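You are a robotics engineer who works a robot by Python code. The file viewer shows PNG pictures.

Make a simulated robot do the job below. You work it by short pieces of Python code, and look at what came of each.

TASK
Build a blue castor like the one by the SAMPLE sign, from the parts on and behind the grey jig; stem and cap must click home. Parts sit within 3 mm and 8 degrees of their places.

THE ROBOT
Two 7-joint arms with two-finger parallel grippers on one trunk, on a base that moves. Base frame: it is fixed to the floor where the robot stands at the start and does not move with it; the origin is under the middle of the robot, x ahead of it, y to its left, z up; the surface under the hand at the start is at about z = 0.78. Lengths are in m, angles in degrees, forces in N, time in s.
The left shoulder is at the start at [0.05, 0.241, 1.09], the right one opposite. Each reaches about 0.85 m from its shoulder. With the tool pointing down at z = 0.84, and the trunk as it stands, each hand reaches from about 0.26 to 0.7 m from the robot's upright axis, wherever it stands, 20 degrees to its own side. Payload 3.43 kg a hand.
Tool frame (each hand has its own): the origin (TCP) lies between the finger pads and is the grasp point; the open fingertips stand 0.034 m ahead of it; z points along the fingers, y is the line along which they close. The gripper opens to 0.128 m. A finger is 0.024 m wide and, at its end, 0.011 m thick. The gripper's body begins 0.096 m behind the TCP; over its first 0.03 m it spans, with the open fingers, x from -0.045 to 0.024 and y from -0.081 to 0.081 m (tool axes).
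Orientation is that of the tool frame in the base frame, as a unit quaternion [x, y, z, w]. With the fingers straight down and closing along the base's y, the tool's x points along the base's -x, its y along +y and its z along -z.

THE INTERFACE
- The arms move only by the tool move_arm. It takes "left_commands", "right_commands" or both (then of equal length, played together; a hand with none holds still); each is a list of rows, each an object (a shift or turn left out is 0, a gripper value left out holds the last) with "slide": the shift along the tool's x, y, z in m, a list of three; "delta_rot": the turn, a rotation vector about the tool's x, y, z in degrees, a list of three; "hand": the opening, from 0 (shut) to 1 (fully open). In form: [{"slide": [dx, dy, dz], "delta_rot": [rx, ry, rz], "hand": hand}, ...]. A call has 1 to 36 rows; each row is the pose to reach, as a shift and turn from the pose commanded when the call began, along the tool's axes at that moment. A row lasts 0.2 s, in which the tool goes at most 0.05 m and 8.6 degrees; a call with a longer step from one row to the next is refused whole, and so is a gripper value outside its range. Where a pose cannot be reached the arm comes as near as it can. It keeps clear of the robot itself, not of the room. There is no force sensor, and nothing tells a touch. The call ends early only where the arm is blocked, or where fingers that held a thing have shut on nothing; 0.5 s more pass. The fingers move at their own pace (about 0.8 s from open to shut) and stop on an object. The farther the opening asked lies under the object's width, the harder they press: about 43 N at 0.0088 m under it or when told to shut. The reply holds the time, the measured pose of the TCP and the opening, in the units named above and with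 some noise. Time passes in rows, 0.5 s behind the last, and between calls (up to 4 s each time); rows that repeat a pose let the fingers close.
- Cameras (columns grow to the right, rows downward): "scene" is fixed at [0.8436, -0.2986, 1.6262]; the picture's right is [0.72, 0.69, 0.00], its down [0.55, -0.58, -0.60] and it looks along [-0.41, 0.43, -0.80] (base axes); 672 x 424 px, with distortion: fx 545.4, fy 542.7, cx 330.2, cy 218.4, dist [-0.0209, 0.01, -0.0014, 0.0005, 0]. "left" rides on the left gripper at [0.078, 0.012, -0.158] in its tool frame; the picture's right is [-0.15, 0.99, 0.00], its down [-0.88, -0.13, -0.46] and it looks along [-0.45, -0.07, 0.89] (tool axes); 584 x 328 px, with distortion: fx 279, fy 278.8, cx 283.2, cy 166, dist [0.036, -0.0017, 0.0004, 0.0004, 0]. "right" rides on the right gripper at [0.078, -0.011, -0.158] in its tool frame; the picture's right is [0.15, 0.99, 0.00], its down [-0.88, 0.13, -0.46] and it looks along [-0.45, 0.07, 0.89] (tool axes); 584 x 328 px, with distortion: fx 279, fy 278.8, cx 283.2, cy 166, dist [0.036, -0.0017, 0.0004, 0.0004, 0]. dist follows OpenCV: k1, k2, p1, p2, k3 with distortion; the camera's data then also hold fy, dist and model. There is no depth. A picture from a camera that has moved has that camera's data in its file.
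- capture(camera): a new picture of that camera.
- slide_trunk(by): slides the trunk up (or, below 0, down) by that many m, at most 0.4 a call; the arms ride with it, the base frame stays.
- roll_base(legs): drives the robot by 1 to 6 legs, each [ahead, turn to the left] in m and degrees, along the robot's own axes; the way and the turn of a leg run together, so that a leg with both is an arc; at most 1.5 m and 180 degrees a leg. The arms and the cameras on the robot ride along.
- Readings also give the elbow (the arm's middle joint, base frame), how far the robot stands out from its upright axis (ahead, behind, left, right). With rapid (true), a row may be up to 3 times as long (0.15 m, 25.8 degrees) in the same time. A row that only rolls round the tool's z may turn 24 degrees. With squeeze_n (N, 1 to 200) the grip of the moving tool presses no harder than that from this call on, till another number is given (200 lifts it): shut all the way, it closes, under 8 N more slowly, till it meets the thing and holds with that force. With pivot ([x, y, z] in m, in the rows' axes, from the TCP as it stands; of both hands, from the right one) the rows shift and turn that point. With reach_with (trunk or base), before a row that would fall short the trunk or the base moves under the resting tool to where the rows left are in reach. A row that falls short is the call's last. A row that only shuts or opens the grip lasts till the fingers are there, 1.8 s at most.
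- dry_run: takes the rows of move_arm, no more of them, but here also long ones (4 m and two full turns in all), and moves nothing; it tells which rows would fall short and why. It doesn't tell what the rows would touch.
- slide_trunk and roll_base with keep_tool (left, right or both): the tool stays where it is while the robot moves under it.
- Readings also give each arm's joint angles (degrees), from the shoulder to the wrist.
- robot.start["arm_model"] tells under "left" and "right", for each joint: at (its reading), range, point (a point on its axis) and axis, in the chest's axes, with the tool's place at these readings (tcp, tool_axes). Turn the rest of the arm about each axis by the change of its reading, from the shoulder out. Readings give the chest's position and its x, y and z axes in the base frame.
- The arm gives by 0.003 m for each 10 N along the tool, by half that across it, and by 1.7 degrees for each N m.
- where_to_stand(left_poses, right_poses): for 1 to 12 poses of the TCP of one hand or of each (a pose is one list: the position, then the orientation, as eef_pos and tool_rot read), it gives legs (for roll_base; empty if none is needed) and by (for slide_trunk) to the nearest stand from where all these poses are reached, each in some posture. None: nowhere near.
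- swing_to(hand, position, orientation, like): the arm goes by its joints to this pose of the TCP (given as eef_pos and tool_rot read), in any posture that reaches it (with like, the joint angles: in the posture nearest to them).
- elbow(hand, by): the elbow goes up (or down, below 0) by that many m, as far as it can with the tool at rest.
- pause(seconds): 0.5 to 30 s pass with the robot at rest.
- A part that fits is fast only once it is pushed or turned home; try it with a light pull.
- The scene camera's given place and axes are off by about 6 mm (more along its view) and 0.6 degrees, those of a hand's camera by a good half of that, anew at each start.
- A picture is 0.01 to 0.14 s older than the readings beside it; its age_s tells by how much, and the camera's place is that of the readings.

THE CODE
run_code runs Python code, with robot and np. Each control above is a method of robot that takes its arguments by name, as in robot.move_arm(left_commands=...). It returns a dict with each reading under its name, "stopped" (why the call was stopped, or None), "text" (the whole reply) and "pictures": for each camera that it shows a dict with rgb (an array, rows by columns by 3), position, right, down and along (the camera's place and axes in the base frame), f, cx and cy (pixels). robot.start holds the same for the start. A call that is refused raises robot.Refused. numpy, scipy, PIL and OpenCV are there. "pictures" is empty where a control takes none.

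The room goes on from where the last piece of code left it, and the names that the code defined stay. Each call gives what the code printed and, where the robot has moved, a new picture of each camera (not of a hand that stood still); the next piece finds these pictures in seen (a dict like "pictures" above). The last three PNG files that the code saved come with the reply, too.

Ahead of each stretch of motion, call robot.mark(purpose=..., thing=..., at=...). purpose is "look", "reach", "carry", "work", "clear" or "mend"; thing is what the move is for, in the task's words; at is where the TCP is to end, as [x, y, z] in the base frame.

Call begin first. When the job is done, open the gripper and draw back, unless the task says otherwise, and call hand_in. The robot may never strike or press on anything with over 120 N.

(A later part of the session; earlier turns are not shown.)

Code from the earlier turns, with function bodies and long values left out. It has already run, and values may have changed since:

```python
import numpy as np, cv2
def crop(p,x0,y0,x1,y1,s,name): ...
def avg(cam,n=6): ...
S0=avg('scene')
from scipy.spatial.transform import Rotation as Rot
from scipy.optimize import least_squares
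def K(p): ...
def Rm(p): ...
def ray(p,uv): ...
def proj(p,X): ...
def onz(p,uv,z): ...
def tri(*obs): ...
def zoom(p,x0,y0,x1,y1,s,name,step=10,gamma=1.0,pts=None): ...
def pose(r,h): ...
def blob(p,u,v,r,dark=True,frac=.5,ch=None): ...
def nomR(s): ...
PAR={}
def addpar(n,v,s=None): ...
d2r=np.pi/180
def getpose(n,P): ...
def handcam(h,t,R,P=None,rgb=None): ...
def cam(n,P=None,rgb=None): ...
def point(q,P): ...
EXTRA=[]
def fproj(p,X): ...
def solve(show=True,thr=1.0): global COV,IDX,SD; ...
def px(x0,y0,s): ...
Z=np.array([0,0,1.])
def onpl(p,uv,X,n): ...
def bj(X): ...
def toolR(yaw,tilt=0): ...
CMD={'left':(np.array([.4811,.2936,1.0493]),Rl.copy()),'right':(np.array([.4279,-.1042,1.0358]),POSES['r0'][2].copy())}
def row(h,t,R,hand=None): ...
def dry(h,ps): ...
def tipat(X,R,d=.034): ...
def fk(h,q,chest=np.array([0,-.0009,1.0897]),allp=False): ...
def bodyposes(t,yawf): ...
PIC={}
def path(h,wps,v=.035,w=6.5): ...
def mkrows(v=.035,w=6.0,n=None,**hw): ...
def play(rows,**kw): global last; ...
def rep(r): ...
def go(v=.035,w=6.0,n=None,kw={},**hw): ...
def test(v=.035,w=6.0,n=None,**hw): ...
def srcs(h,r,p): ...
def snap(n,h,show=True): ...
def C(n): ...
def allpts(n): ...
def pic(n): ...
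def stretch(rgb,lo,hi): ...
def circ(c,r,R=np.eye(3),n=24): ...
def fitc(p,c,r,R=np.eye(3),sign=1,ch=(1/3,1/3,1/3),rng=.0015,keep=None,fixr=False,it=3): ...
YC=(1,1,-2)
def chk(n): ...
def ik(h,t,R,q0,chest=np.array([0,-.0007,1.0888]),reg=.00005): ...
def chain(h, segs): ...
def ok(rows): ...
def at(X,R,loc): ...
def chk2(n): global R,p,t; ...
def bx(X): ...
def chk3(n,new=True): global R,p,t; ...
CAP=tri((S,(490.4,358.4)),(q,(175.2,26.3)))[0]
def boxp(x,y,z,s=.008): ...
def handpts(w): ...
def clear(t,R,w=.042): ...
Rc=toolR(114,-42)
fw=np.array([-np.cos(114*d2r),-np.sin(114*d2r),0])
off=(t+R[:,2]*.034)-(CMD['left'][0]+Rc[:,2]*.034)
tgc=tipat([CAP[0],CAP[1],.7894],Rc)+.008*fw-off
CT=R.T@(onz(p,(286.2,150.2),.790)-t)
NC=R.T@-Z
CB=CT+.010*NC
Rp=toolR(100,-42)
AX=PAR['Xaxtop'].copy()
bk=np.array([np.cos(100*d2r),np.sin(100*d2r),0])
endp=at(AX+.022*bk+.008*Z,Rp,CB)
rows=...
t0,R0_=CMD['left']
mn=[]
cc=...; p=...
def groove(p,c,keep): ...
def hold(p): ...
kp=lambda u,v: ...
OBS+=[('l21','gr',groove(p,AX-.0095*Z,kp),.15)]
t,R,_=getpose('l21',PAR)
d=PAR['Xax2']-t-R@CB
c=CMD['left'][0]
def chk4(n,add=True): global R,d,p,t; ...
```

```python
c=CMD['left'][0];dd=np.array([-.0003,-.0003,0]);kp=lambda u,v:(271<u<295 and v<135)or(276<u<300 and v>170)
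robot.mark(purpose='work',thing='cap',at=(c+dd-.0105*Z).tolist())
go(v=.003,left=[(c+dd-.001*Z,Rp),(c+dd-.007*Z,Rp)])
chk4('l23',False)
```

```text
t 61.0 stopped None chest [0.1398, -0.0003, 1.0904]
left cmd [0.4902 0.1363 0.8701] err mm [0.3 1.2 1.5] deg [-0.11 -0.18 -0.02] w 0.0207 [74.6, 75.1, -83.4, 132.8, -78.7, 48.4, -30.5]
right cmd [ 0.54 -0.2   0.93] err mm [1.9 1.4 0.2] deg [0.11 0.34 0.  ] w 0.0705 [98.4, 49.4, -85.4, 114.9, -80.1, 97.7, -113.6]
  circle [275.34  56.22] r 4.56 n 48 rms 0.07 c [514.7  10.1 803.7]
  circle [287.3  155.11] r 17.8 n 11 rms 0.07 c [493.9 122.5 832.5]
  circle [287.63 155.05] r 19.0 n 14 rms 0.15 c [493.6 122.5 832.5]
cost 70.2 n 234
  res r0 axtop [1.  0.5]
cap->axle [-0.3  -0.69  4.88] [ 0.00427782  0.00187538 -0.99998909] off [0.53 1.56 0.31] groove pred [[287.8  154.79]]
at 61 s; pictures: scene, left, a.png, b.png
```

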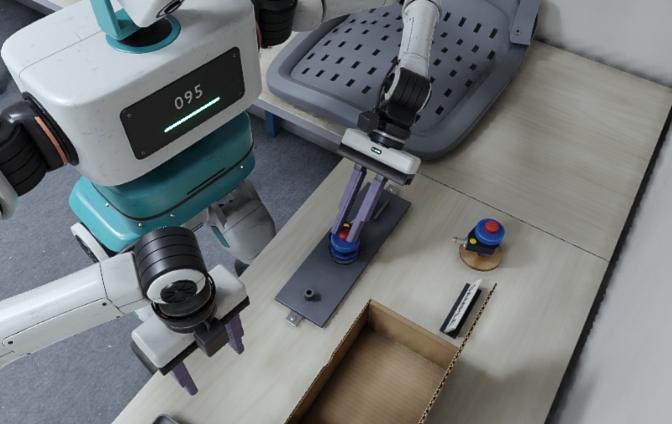

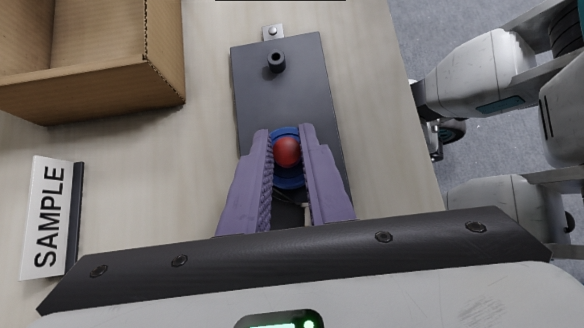

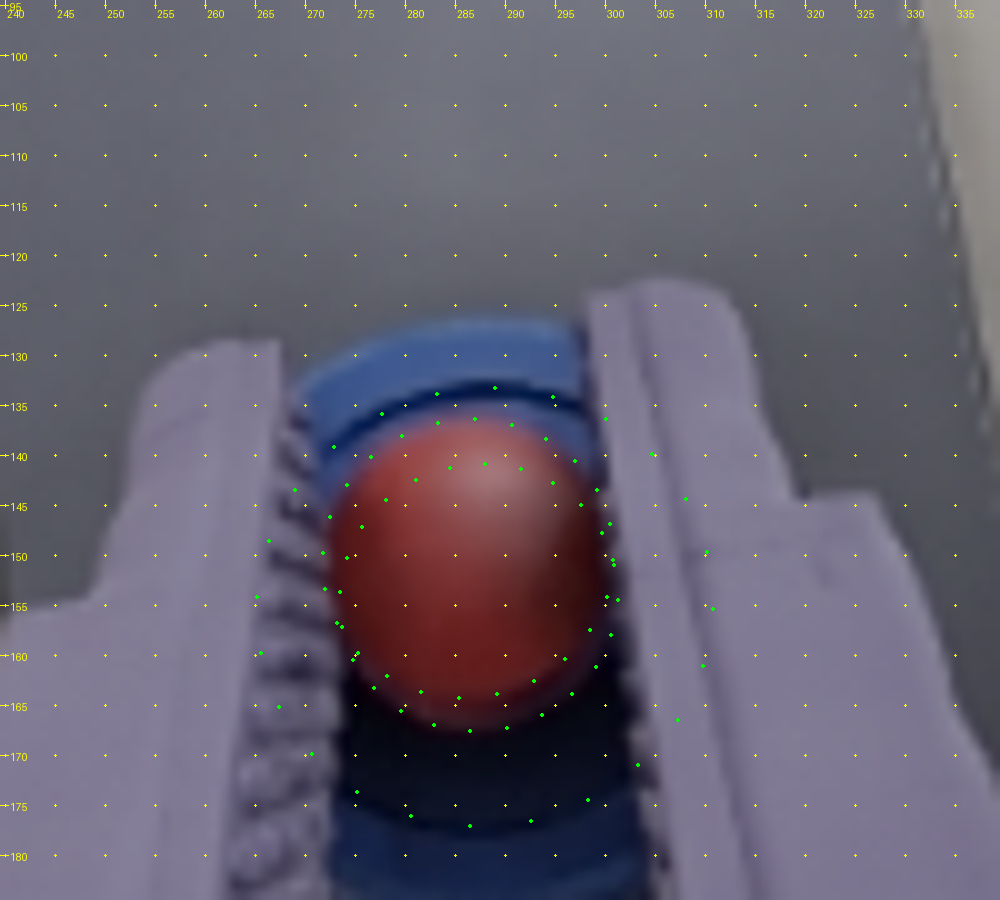

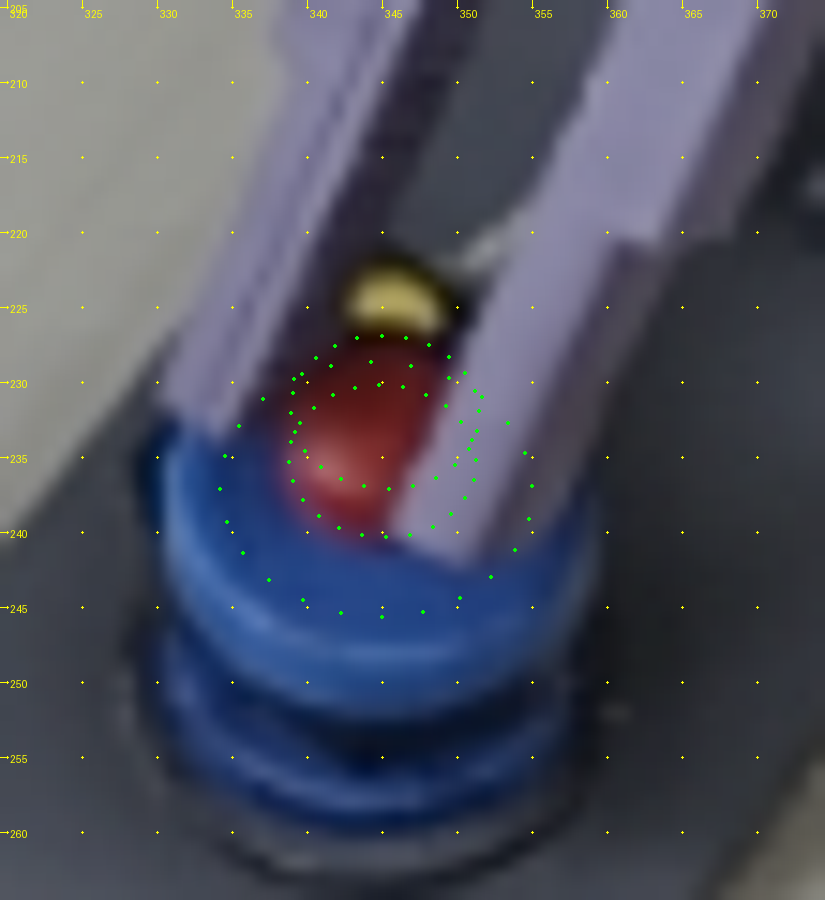

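```python
c=CMD['left'][0];seat=c-.0027*Z
go(v=.002,left=[(seat-.0075*Z-.002*bk,Rp)])
chk4('l24',False)
```

```text
t 62.7 stopped None chest [0.1394, 0.0, 1.0902]
left cmd [0.4905 0.1344 0.8599] err mm [-0.1  3.   8. ] deg [-0.42 -0.39 -0.04] w 0.0207 [74.0, 75.2, -83.5, 132.7, -78.8, 47.8, -31.1]
right cmd [ 0.54 -0.2   0.93] err mm [-0.1  1.3  1.4] deg [0.   0.11 0.  ] w 0.0705 [98.4, 49.4, -85.4, 115.0, -80.2, 97.7, -113.6]
  circle [275.1   56.05] r 4.61 n 48 rms 0.05 c [513.9  11.2 803.7]
  circle [286.97 154.53] r 17.8 n 14 rms 0.08 c [493.1 122.9 832.6]
  circle [287.08 154.4 ] r 19.0 n 15 rms 0.05 c [493.  122.8 832.6]
cost 70.9 n 236
  res r0 axtop [1.  0.5]
  res l3 ('tip', 'l3', 1, 1) [1.  0.3]
cap->axle [-0.06 -0.21  6.98] [ 0.00770689 -0.00432156 -0.99996096] off [-0.19  3.25  8.32] groove pred [[287.27 154.63]]
at 63 s; pictures: scene, a.png, b.png
```

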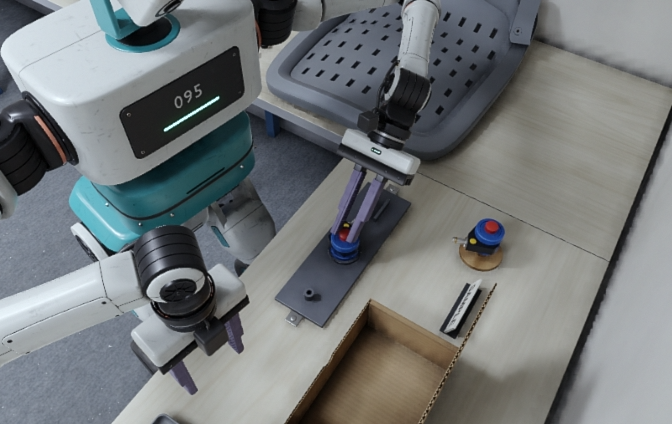

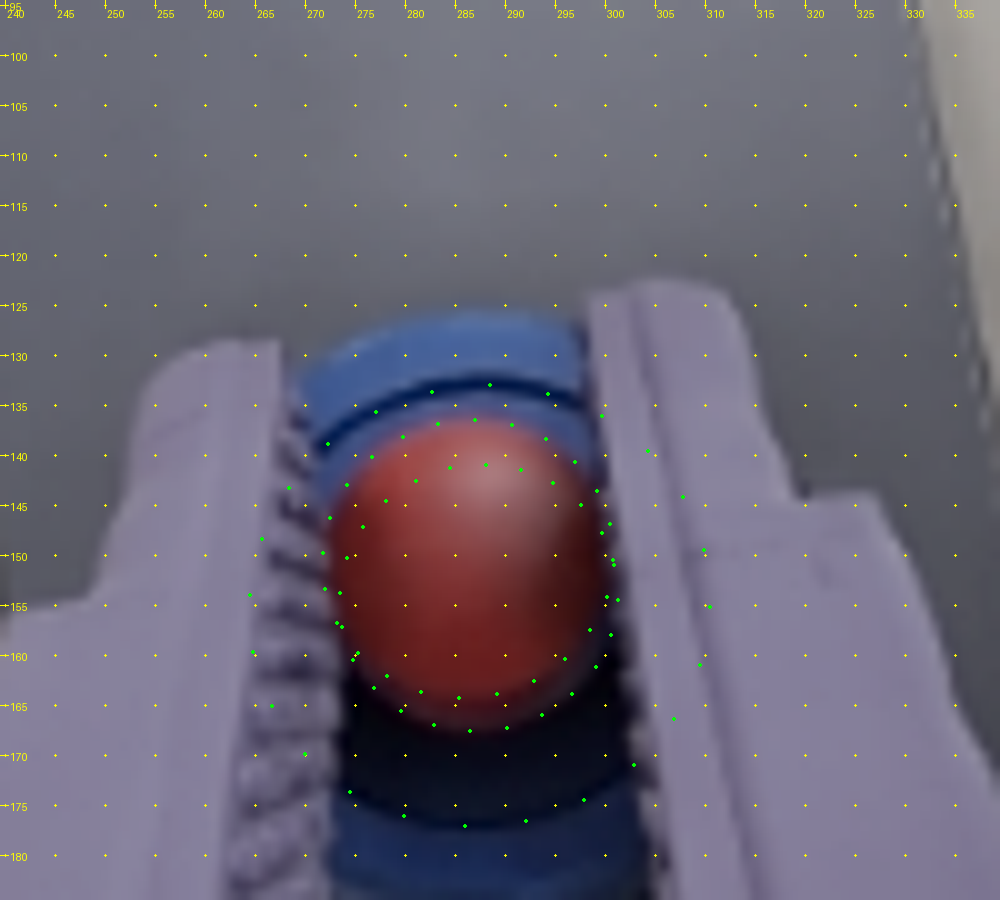

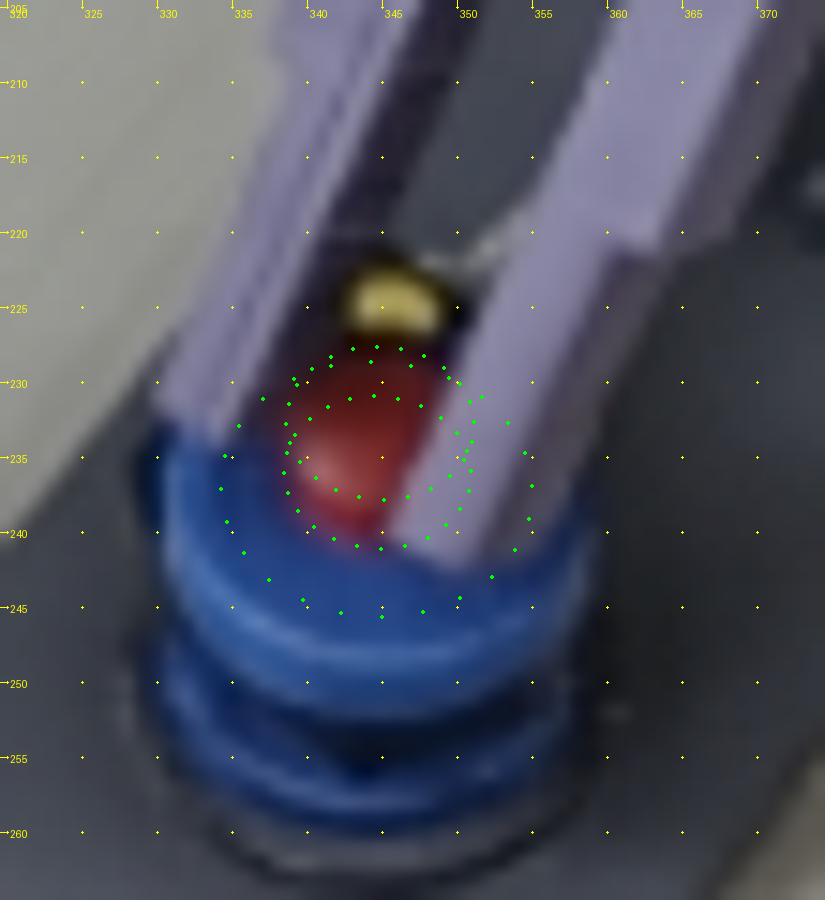

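```python
def shift(a,b,x0,y0,x1,y1,mode=cv2.MOTION_TRANSLATION,init=(0,0)):
    A=cv2.cvtColor(a,cv2.COLOR_RGB2GRAY).astype(np.float32)[y0:y1,x0:x1];B=cv2.cvtColor(b,cv2.COLOR_RGB2GRAY).astype(np.float32)
    W=np.array([[1,0,x0+init[0]],[0,1,y0+init[1]]],np.float32)
    cc,W=cv2.findTransformECC(A,B,W,mode,(3,200,1e-7),None,1);return (W[:,2]-[x0,y0]).round(2),round(cc,3)
for a,b,i in(('Sl22','Sl23',2),('Sl23','Sl24',.5)):
    print(a,b,'finger',shift(PIC[a],PIC[b],357,213,368,224,init=(0,i)),'cap',shift(PIC[a],PIC[b],339,229,349,238,init=(0,i)),'body',shift(PIC[a],PIC[b],355,135,405,160,init=(0,i)))
print('px/mm',proj(cam('S'),[AX,AX-.001*Z,AX+.001*bk])-proj(cam('S'),[AX]))
SC=np.array([0.6744,0.2998,0.8663]);ob=[];oc=[]
for n in('l16','l18'):
    q=C(n);ob.append((q,groove(q,SC-.011*Z,None)))
print('sample groove',tri(*ob))
ob=[(C(n),groove(C(n),PAR['Xgr'],None)) for n in('l17','l18','r7')];print('my groove',tri(*ob))
ob=[(C(n),blob(C(n),*proj(C(n),PAR['Xdot2'])[0],9,dark=False,ch=YC)[0]) for n in('l17','l18','r7')];print('my dot',tri(*ob))
ob=[(C(n),blob(C(n),*proj(C(n),[0.6631,0.2677,0.8427])[0],9,dark=False,ch=YC)[0]) for n in('l16','l18')];print('sample dot',tri(*ob))
print('my cap top',t+R@CT)
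q=C('l16');zoom(q,130,112,200,175,15,'a.png',step=5,gamma=.8,pts=proj(q,np.vstack([circ(SC,.011),circ(SC-.01*Z,.011)])))
```

```text
Sl22 Sl23 finger (array([-0.31,  2.29]), 0.997) cap (array([-0.12,  1.86]), 0.991) body (array([-0.37,  2.81]), 0.994)
Sl23 Sl24 finger (array([-0.16,  0.33]), 0.997) cap (array([-0.12,  0.07]), 0.984) body (array([-0.26,  0.35]), 0.994)
px/mm [[ 0.          0.        ]
 [-0.01928965  0.32601312]
 [ 0.30880115 -0.38245435]]
  circle [159.88 142.9 ] r 17.8 n 34 rms 0.1 c [674.8 299.8 855.3]
  circle [159.83 142.66] r 19.0 n 48 rms 0.25 c [675.  299.6 855.3]
  circle [278.08 206.35] r 17.8 n 47 rms 0.09 c [674.4 299.7 855.3]
  circle [278.01 206.28] r 19.0 n 48 rms 0.09 c [674.5 299.7 855.3]
sample groove (array([0.6743, 0.2997, 0.8561]), [array([-0.,  0.]), array([ 0., -0.])])
  circle [389.38  83.42] r 17.8 n 46 rms 0.1 c [493.3 122.9 832.6]
  circle [389.52  83.07] r 19.0 n 48 rms 0.22 c [493.3 122.5 832.6]
  circle [530.42 135.83] r 17.8 n 46 rms 0.05 c [493.3 123.  832.6]
  circle [530.86 135.51] r 19.0 n 48 rms 0.14 c [493.  122.5 832.6]
  circle [545.42 232.58] r 17.8 n 43 rms 0.53 c [493.7 124.5 832.6]
  circle [545.08 231.57] r 19.0 n 45 rms 0.84 c [492.3 123.3 832.6]
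my groove (array([0.4931, 0.1231, 0.833 ]), [array([0.1, 0.1]), array([0.2, 0.2]), array([-0.3,  0.3])])
my dot (array([0.4713, 0.15  , 0.8211]), [array([-0. ,  0.1]), array([0.7, 0.4]), array([-0.7,  0.3])])
sample dot (array([0.6633, 0.2676, 0.8422]), [array([-0.,  0.]), array([ 0., -0.])])
my cap top [0.49289908 0.12321762 0.84516375]
at 63 s; pictures: a.png
```

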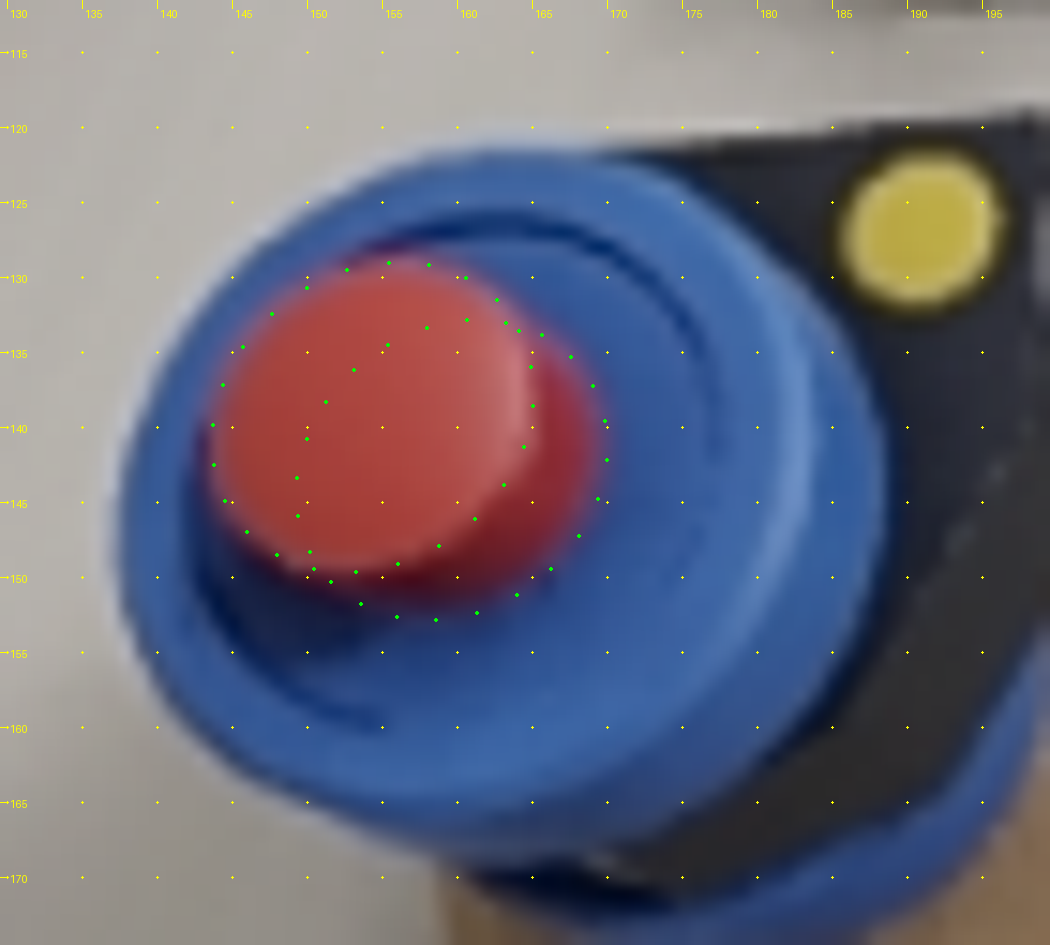

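```python
c=CMD['left'][0]
go(v=.002,left=[(c-.005*Z-.0013*bk,Rp)])
chk4('l25',False)
a,b,i='Sl24','Sl25',.3
print('finger',shift(PIC[a],PIC[b],357,213,368,224,init=(0,i)),'cap',shift(PIC[a],PIC[b],339,229,349,238,init=(0,i)),'body',shift(PIC[a],PIC[b],355,135,405,160,init=(0,i)))
print('cap in hand',shift(PIC['l24'],PIC['l25'],276,139,297,168),'wheel',shift(PIC['l24'],PIC['l25'],274,122,294,135))
```

```text
t 63.9 stopped None chest [0.1385, -0.0001, 1.0898]
left cmd [0.4907 0.1331 0.8549] err mm [-0.1  3.7 11.6] deg [-0.91 -0.7  -0.29] w 0.0207 [73.4, 75.4, -83.5, 132.5, -78.5, 47.0, -32.1]
right cmd [ 0.54 -0.2   0.93] err mm [-0.6  1.3  1.7] deg [0. 0. 0.] w 0.0705 [98.4, 49.4, -85.4, 115.0, -80.2, 97.7, -113.6]
  circle [275.28  57.14] r 4.53 n 48 rms 0.1 c [514.4  10.9 803.7]
  circle [286.96 154.6 ] r 17.8 n 14 rms 0.22 c [493.8 122.2 832.6]
  circle [287.21 154.54] r 19.0 n 14 rms 0.08 c [493.6 122.2 832.6]
cost 70.9 n 238
  res r0 axtop [1.  0.5]
  res l3 ('tip', 'l3', 1, 1) [1.  0.3]
cap->axle [-0.44  0.65  7.96] [ 0.01247104 -0.01327296 -0.99983414] off [-0.16  3.98 12.19] groove pred [[287.59 155.32]]
finger (array([-0.06,  0.28]), 0.998) cap (array([-0.01,  0.2 ]), 0.996) body (array([0.08, 0.2 ]), 0.996)
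cap in hand (array([0.03, 0.19]), 0.999) wheel (array([0.04, 0.3 ]), 0.978)
at 64 s; pictures: scene, a.png, b.png
```

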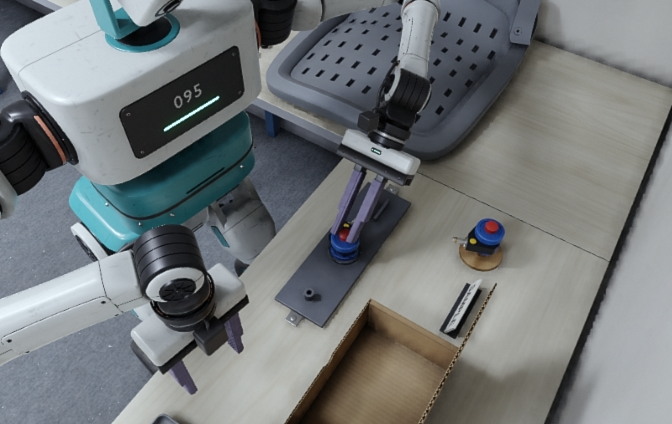

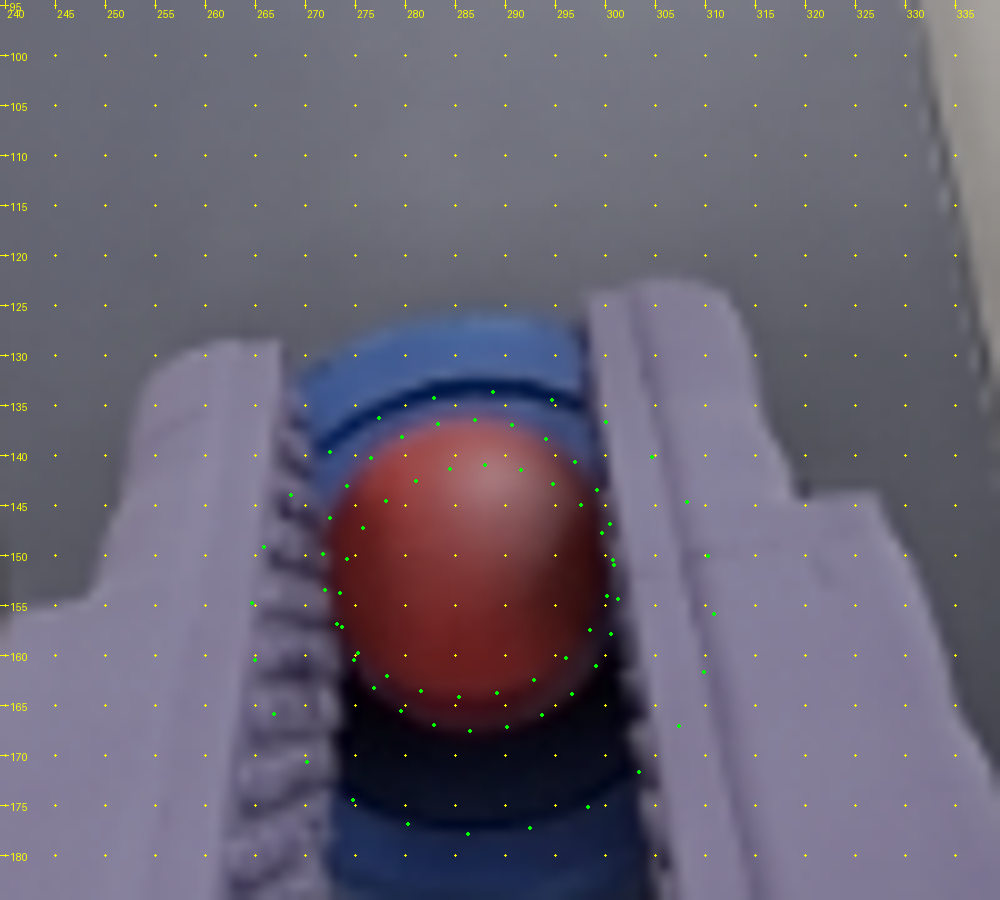

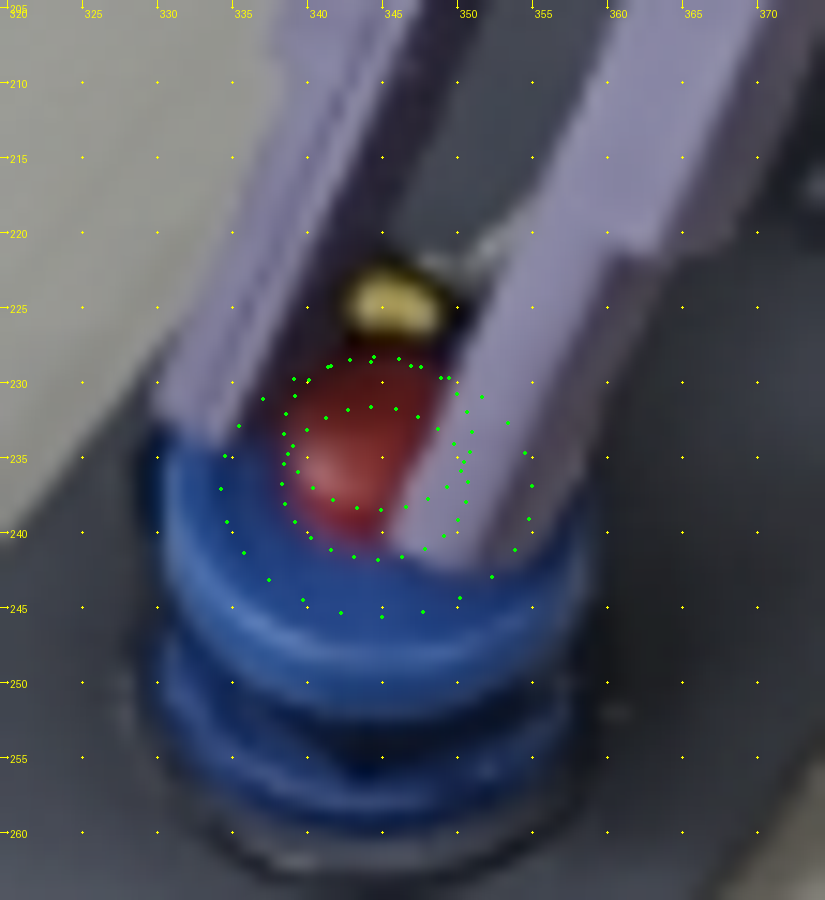

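```python
go(v=.004,left=[(seat,Rp),(seat+.0055*Z,Rp)])
chk4('l26',False)
a,b='Sl24','Sl26'
print('finger',shift(PIC[a],PIC[b],357,213,368,224,init=(0,-1.5)),'upper wheel',shift(PIC[a],PIC[b],332,244,356,253,init=(0,-1)),'lower wheel',shift(PIC[a],PIC[b],336,254,354,260,init=(0,-1)))
print('cap in hand',shift(PIC['l24'],PIC['l26'],276,139,297,168),'wheel',shift(PIC['l24'],PIC['l26'],274,122,294,135))
```

```text
t 65.6 stopped None chest [0.1412, 0.0005, 1.0897]
left cmd [0.4902 0.1363 0.8729] err mm [ 0.3  1.1 -0.6] deg [ 0.07 -0.13  0.05] w 0.0208 [74.4, 75.2, -82.6, 133.0, -78.5, 48.9, -30.2]
right cmd [ 0.54 -0.2   0.93] err mm [1.8 0.  1.5] deg [0.   0.23 0.  ] w 0.0705 [98.5, 49.3, -85.3, 114.9, -80.1, 97.8, -113.6]
  circle [275.43  57.53] r 4.49 n 48 rms 0.1 c [514.6  11.7 803.7]
  circle [287.1 154.7] r 17.8 n 14 rms 0.14 c [494.  122.5 832.6]
  circle [287.18 154.79] r 19.0 n 14 rms 0.21 c [494.  122.6 832.6]
cost 71.8 n 240
  res r0 axtop [1.  0.5]
cap->axle [-0.11 -0.56  3.01] [ 0.00339826  0.00268191 -0.99999063] off [ 0.36  1.41 -0.65] groove pred [[287.75 155.64]]
finger (array([ 0.28, -1.51]), 0.995) upper wheel (array([ 0.29, -1.6 ]), 0.947) lower wheel (array([ 0.65, -1.78]), 0.869)
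cap in hand (array([0.16, 0.18]), 0.999) wheel (array([-0.02, -0.02]), 0.998)
at 66 s; pictures: scene, left, a.png, b.png
```

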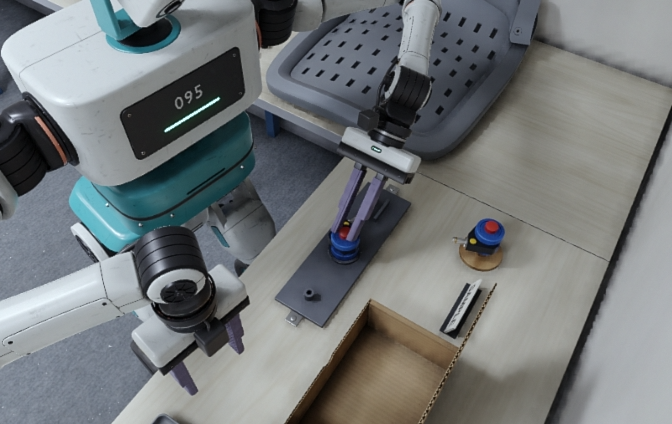

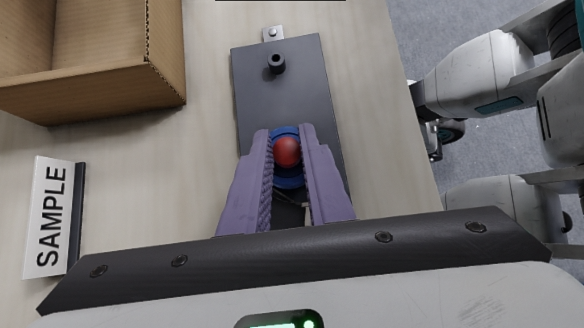

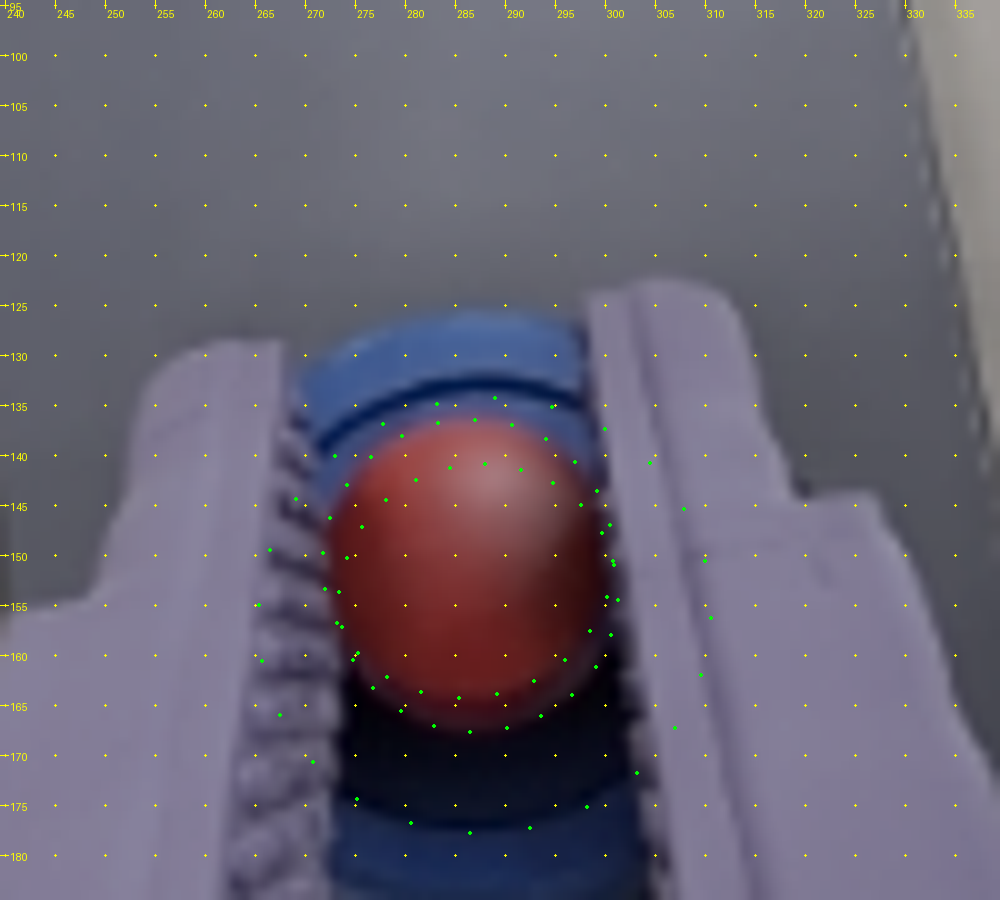

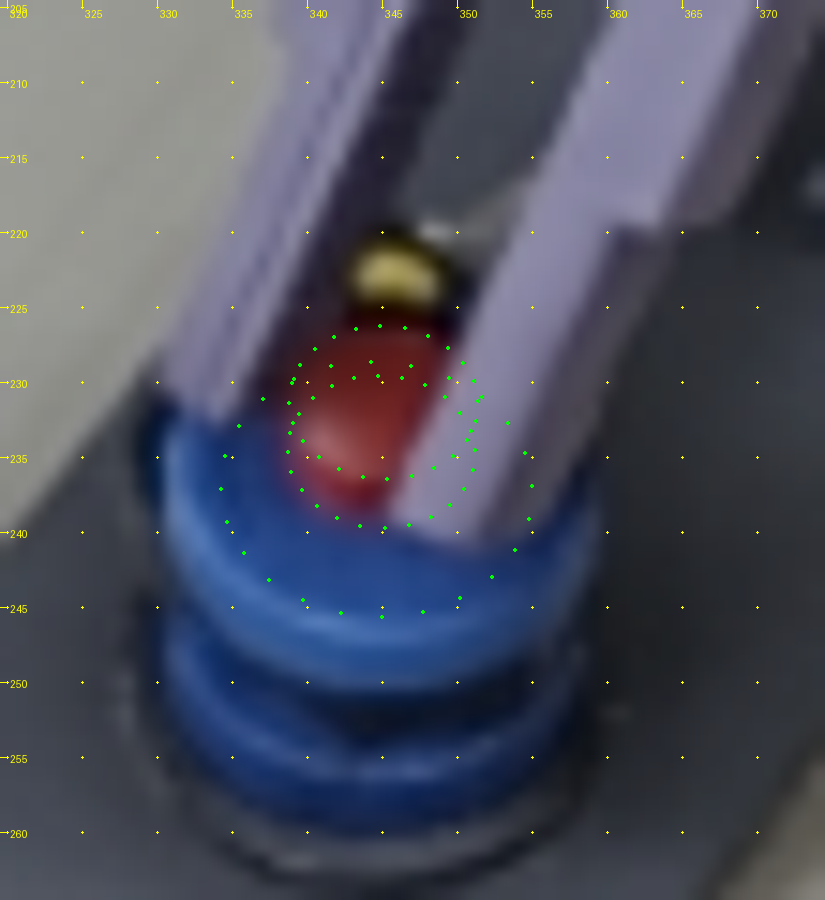

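```python
go(v=.005,left=[(seat,Rp)])
home=np.array([.56,.28,.95])
robot.mark(purpose='clear',thing='castor',at=home.tolist())
rows=chain('left',[('grip',.36),('go',[(seat+.02*bk+.035*Z,Rp),(home,Rp,.7)],.03)])
if ok(rows):
    play(rows);snap('l27','left',False);p=C('l27');OBS.append(('l27','holder',hold(p),.2));solve(False);p=C('l27')
    PIC['S27']=avg('scene',6)['rgb'];s=cam('S',rgb=PIC['S27'])
    X=np.array([.493,.123,.8435]);u,v=proj(p,X)[0].astype(int)
    cc=np.vstack([circ(X,.011),circ(X-.01*Z,.011)])
    zoom(p,u-45,max(v-25,0),u+40,v+75,10,'a.png',step=5,gamma=.8,pts=proj(p,cc))
    zoom(s,315,200,520,280,7,'b.png',step=10,gamma=.8)
    zoom(s,325,212,370,265,18,'c.png',step=5,gamma=.8,pts=proj(s,cc))
```

```text
t 66.5 stopped None chest [0.1411, 0.0005, 1.0898]
left cmd [0.4902 0.1363 0.8674] err mm [ 1.5 -0.1  0.6] deg [-0.18 -0.17 -0.2 ] w 0.0208 [73.8, 75.1, -83.0, 132.8, -79.0, 48.2, -30.7]
right cmd [ 0.54 -0.2   0.93] err mm [1.6 0.  1.2] deg [0.   0.23 0.  ] w 0.0705 [98.5, 49.4, -85.3, 114.9, -80.1, 97.8, -113.6]
every row is in reach
t 69.4 stopped None chest [0.1411, 0.0004, 1.0898]
left cmd [0.56 0.28 0.95] err mm [ 1.   1.1 -0.5] deg [-0.26 -0.1  -0.24] w 0.09 [79.0, 81.6, -71.6, 106.8, -54.2, 73.5, -58.1]
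right cmd [ 0.54 -0.2   0.93] err mm [ 1.6 -0.1  1. ] deg [0.   0.23 0.  ] w 0.0705 [98.4, 49.4, -85.4, 114.9, -80.1, 97.7, -113.6]
  circle [339.93  -4.7 ] r 4.87 n 46 rms 0.58 c [514.2   2.2 803.7]
cost 103.5 n 242
  res l3 ('tip', 'l3', 1, 1) [1.  0.3]
at 69 s; pictures: scene, left, a.png, b.png, c.png
```

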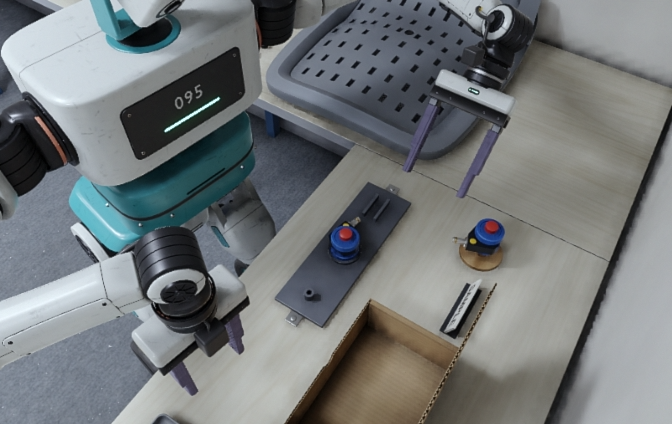

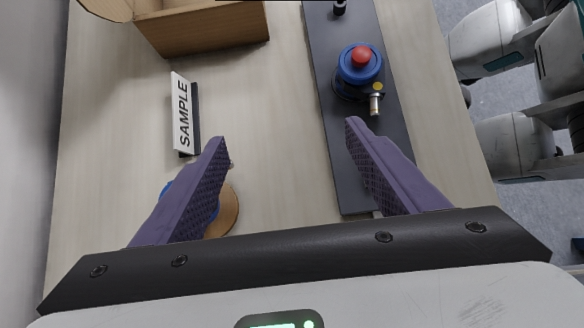

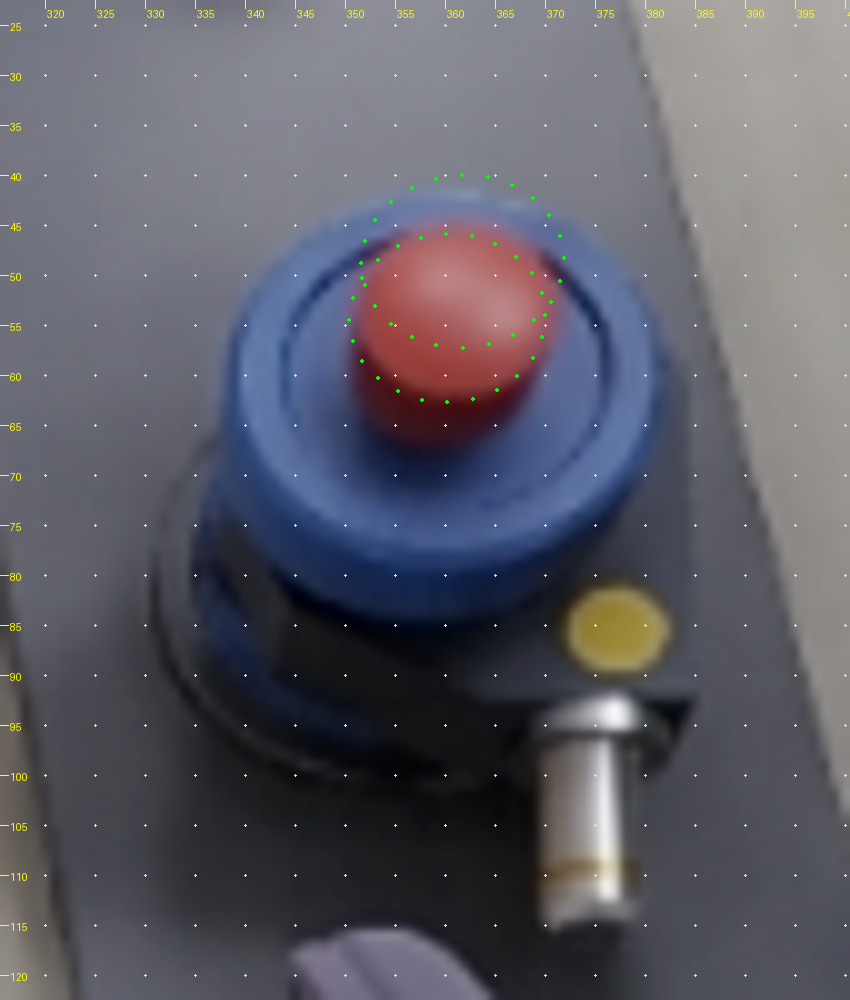

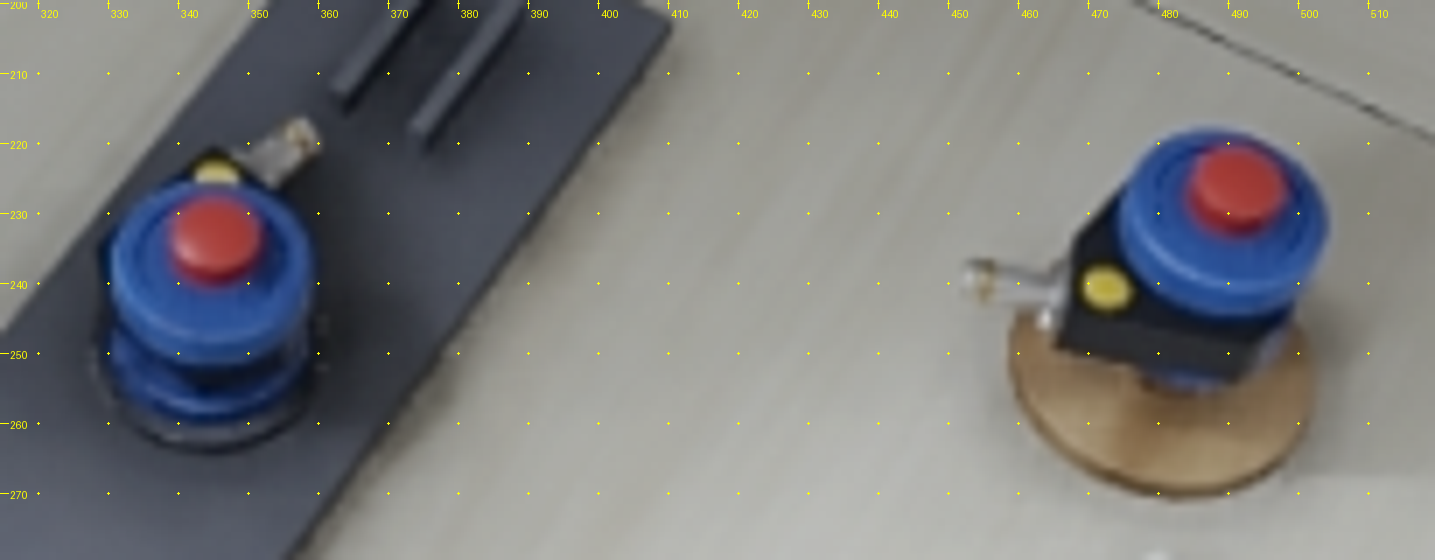

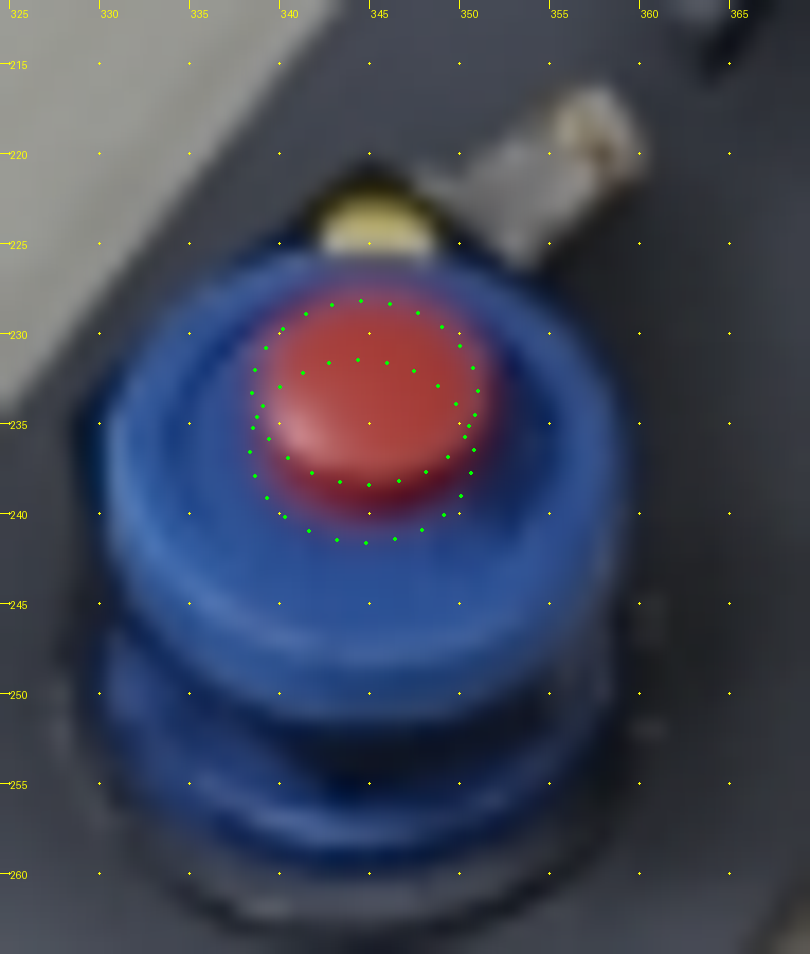

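```python
OBS.pop();solve(False);p=C('l27');s=cam('S',rgb=PIC['S27'])
def relh(p,X,keep):
    g=groove(p,X-.0105*Z,keep);G=onz(p,g,X[2]-.0105)
    b=blob(p,*proj(p,X-.005*Z)[0],16 if p['f']<300 else 10,dark=False,ch=(1,0,-1))
    o=least_squares(lambda z:fproj(p,G+z[0]*Z)-b[0],[.005]);print('cap middle above groove mm',(o.x*1000).round(2),o.fun.round(2),b,G.round(4))
relh(p,X,lambda u,v:v>49);relh(C('l16'),SC,None)
print('my cap top',tri((p,(361.2,53.2)),(s,(345.2,232.8))))
q=C('l27');print('my stem: dot to tip along stem',(onz(q,(373.8,113.5),.811)-onz(q,(377.2,85.4),.8205)).round(4))
q=C('l16');d_=onz(q,(223.5,129.5),.833)-onz(q,(191,126.7),.8425);print('sample',np.linalg.norm(d_[:2]).round(4))
df=np.abs(PIC['S27'].astype(int)-S0['rgb']).sum(2)
for nm,bb in dict(sample=(450,215,508,272),sign=(436,276,484,340),box=(330,295,460,420),seat=(300,100,370,140)).items():print(nm,shift(S0['rgb'],PIC['S27'],*bb))
```

```text
cost 71.8 n 240
  res r0 axtop [1.  0.5]
  circle [359.79  59.74] r 17.8 n 29 rms 0.21 c [492.9 124.3 833. ]
  circle [360.    59.59] r 19.0 n 37 rms 0.2 c [492.7 124.1 833. ]
cap middle above groove mm [7.86] [0.39 0.1 ] ((360.67, 55.23), (19.5, 22.6)) [0.4928 0.1242 0.833 ]
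  circle [159.85 142.93] r 17.8 n 34 rms 0.15 c [674.4 299.8 855.8]
  circle [159.83 142.69] r 19.0 n 48 rms 0.25 c [674.6 299.6 855.8]
cap middle above groove mm [6.78] [ 0.05 -0.08] ((156.25, 140.53), (22.7, 25.8)) [0.6745 0.2997 0.8558]
my cap top (array([0.4932, 0.1239, 0.8443]), [array([ 0., -0.]), array([0., 0.])])
my stem: dot to tip along stem [ 0.0025  0.0315 -0.0095]
sample 0.0335
sample (array([-0.02, -0.15]), 0.985)
sign (array([ 0.28, -0.39]), 0.934)
box (array([ 0.09, -0.06]), 0.896)
seat (array([0.54, 0.26]), 0.732)
at 69 s; pictures: none, as the robot has not moved
```

Request:
hand_in()

```text
Handed in.
```

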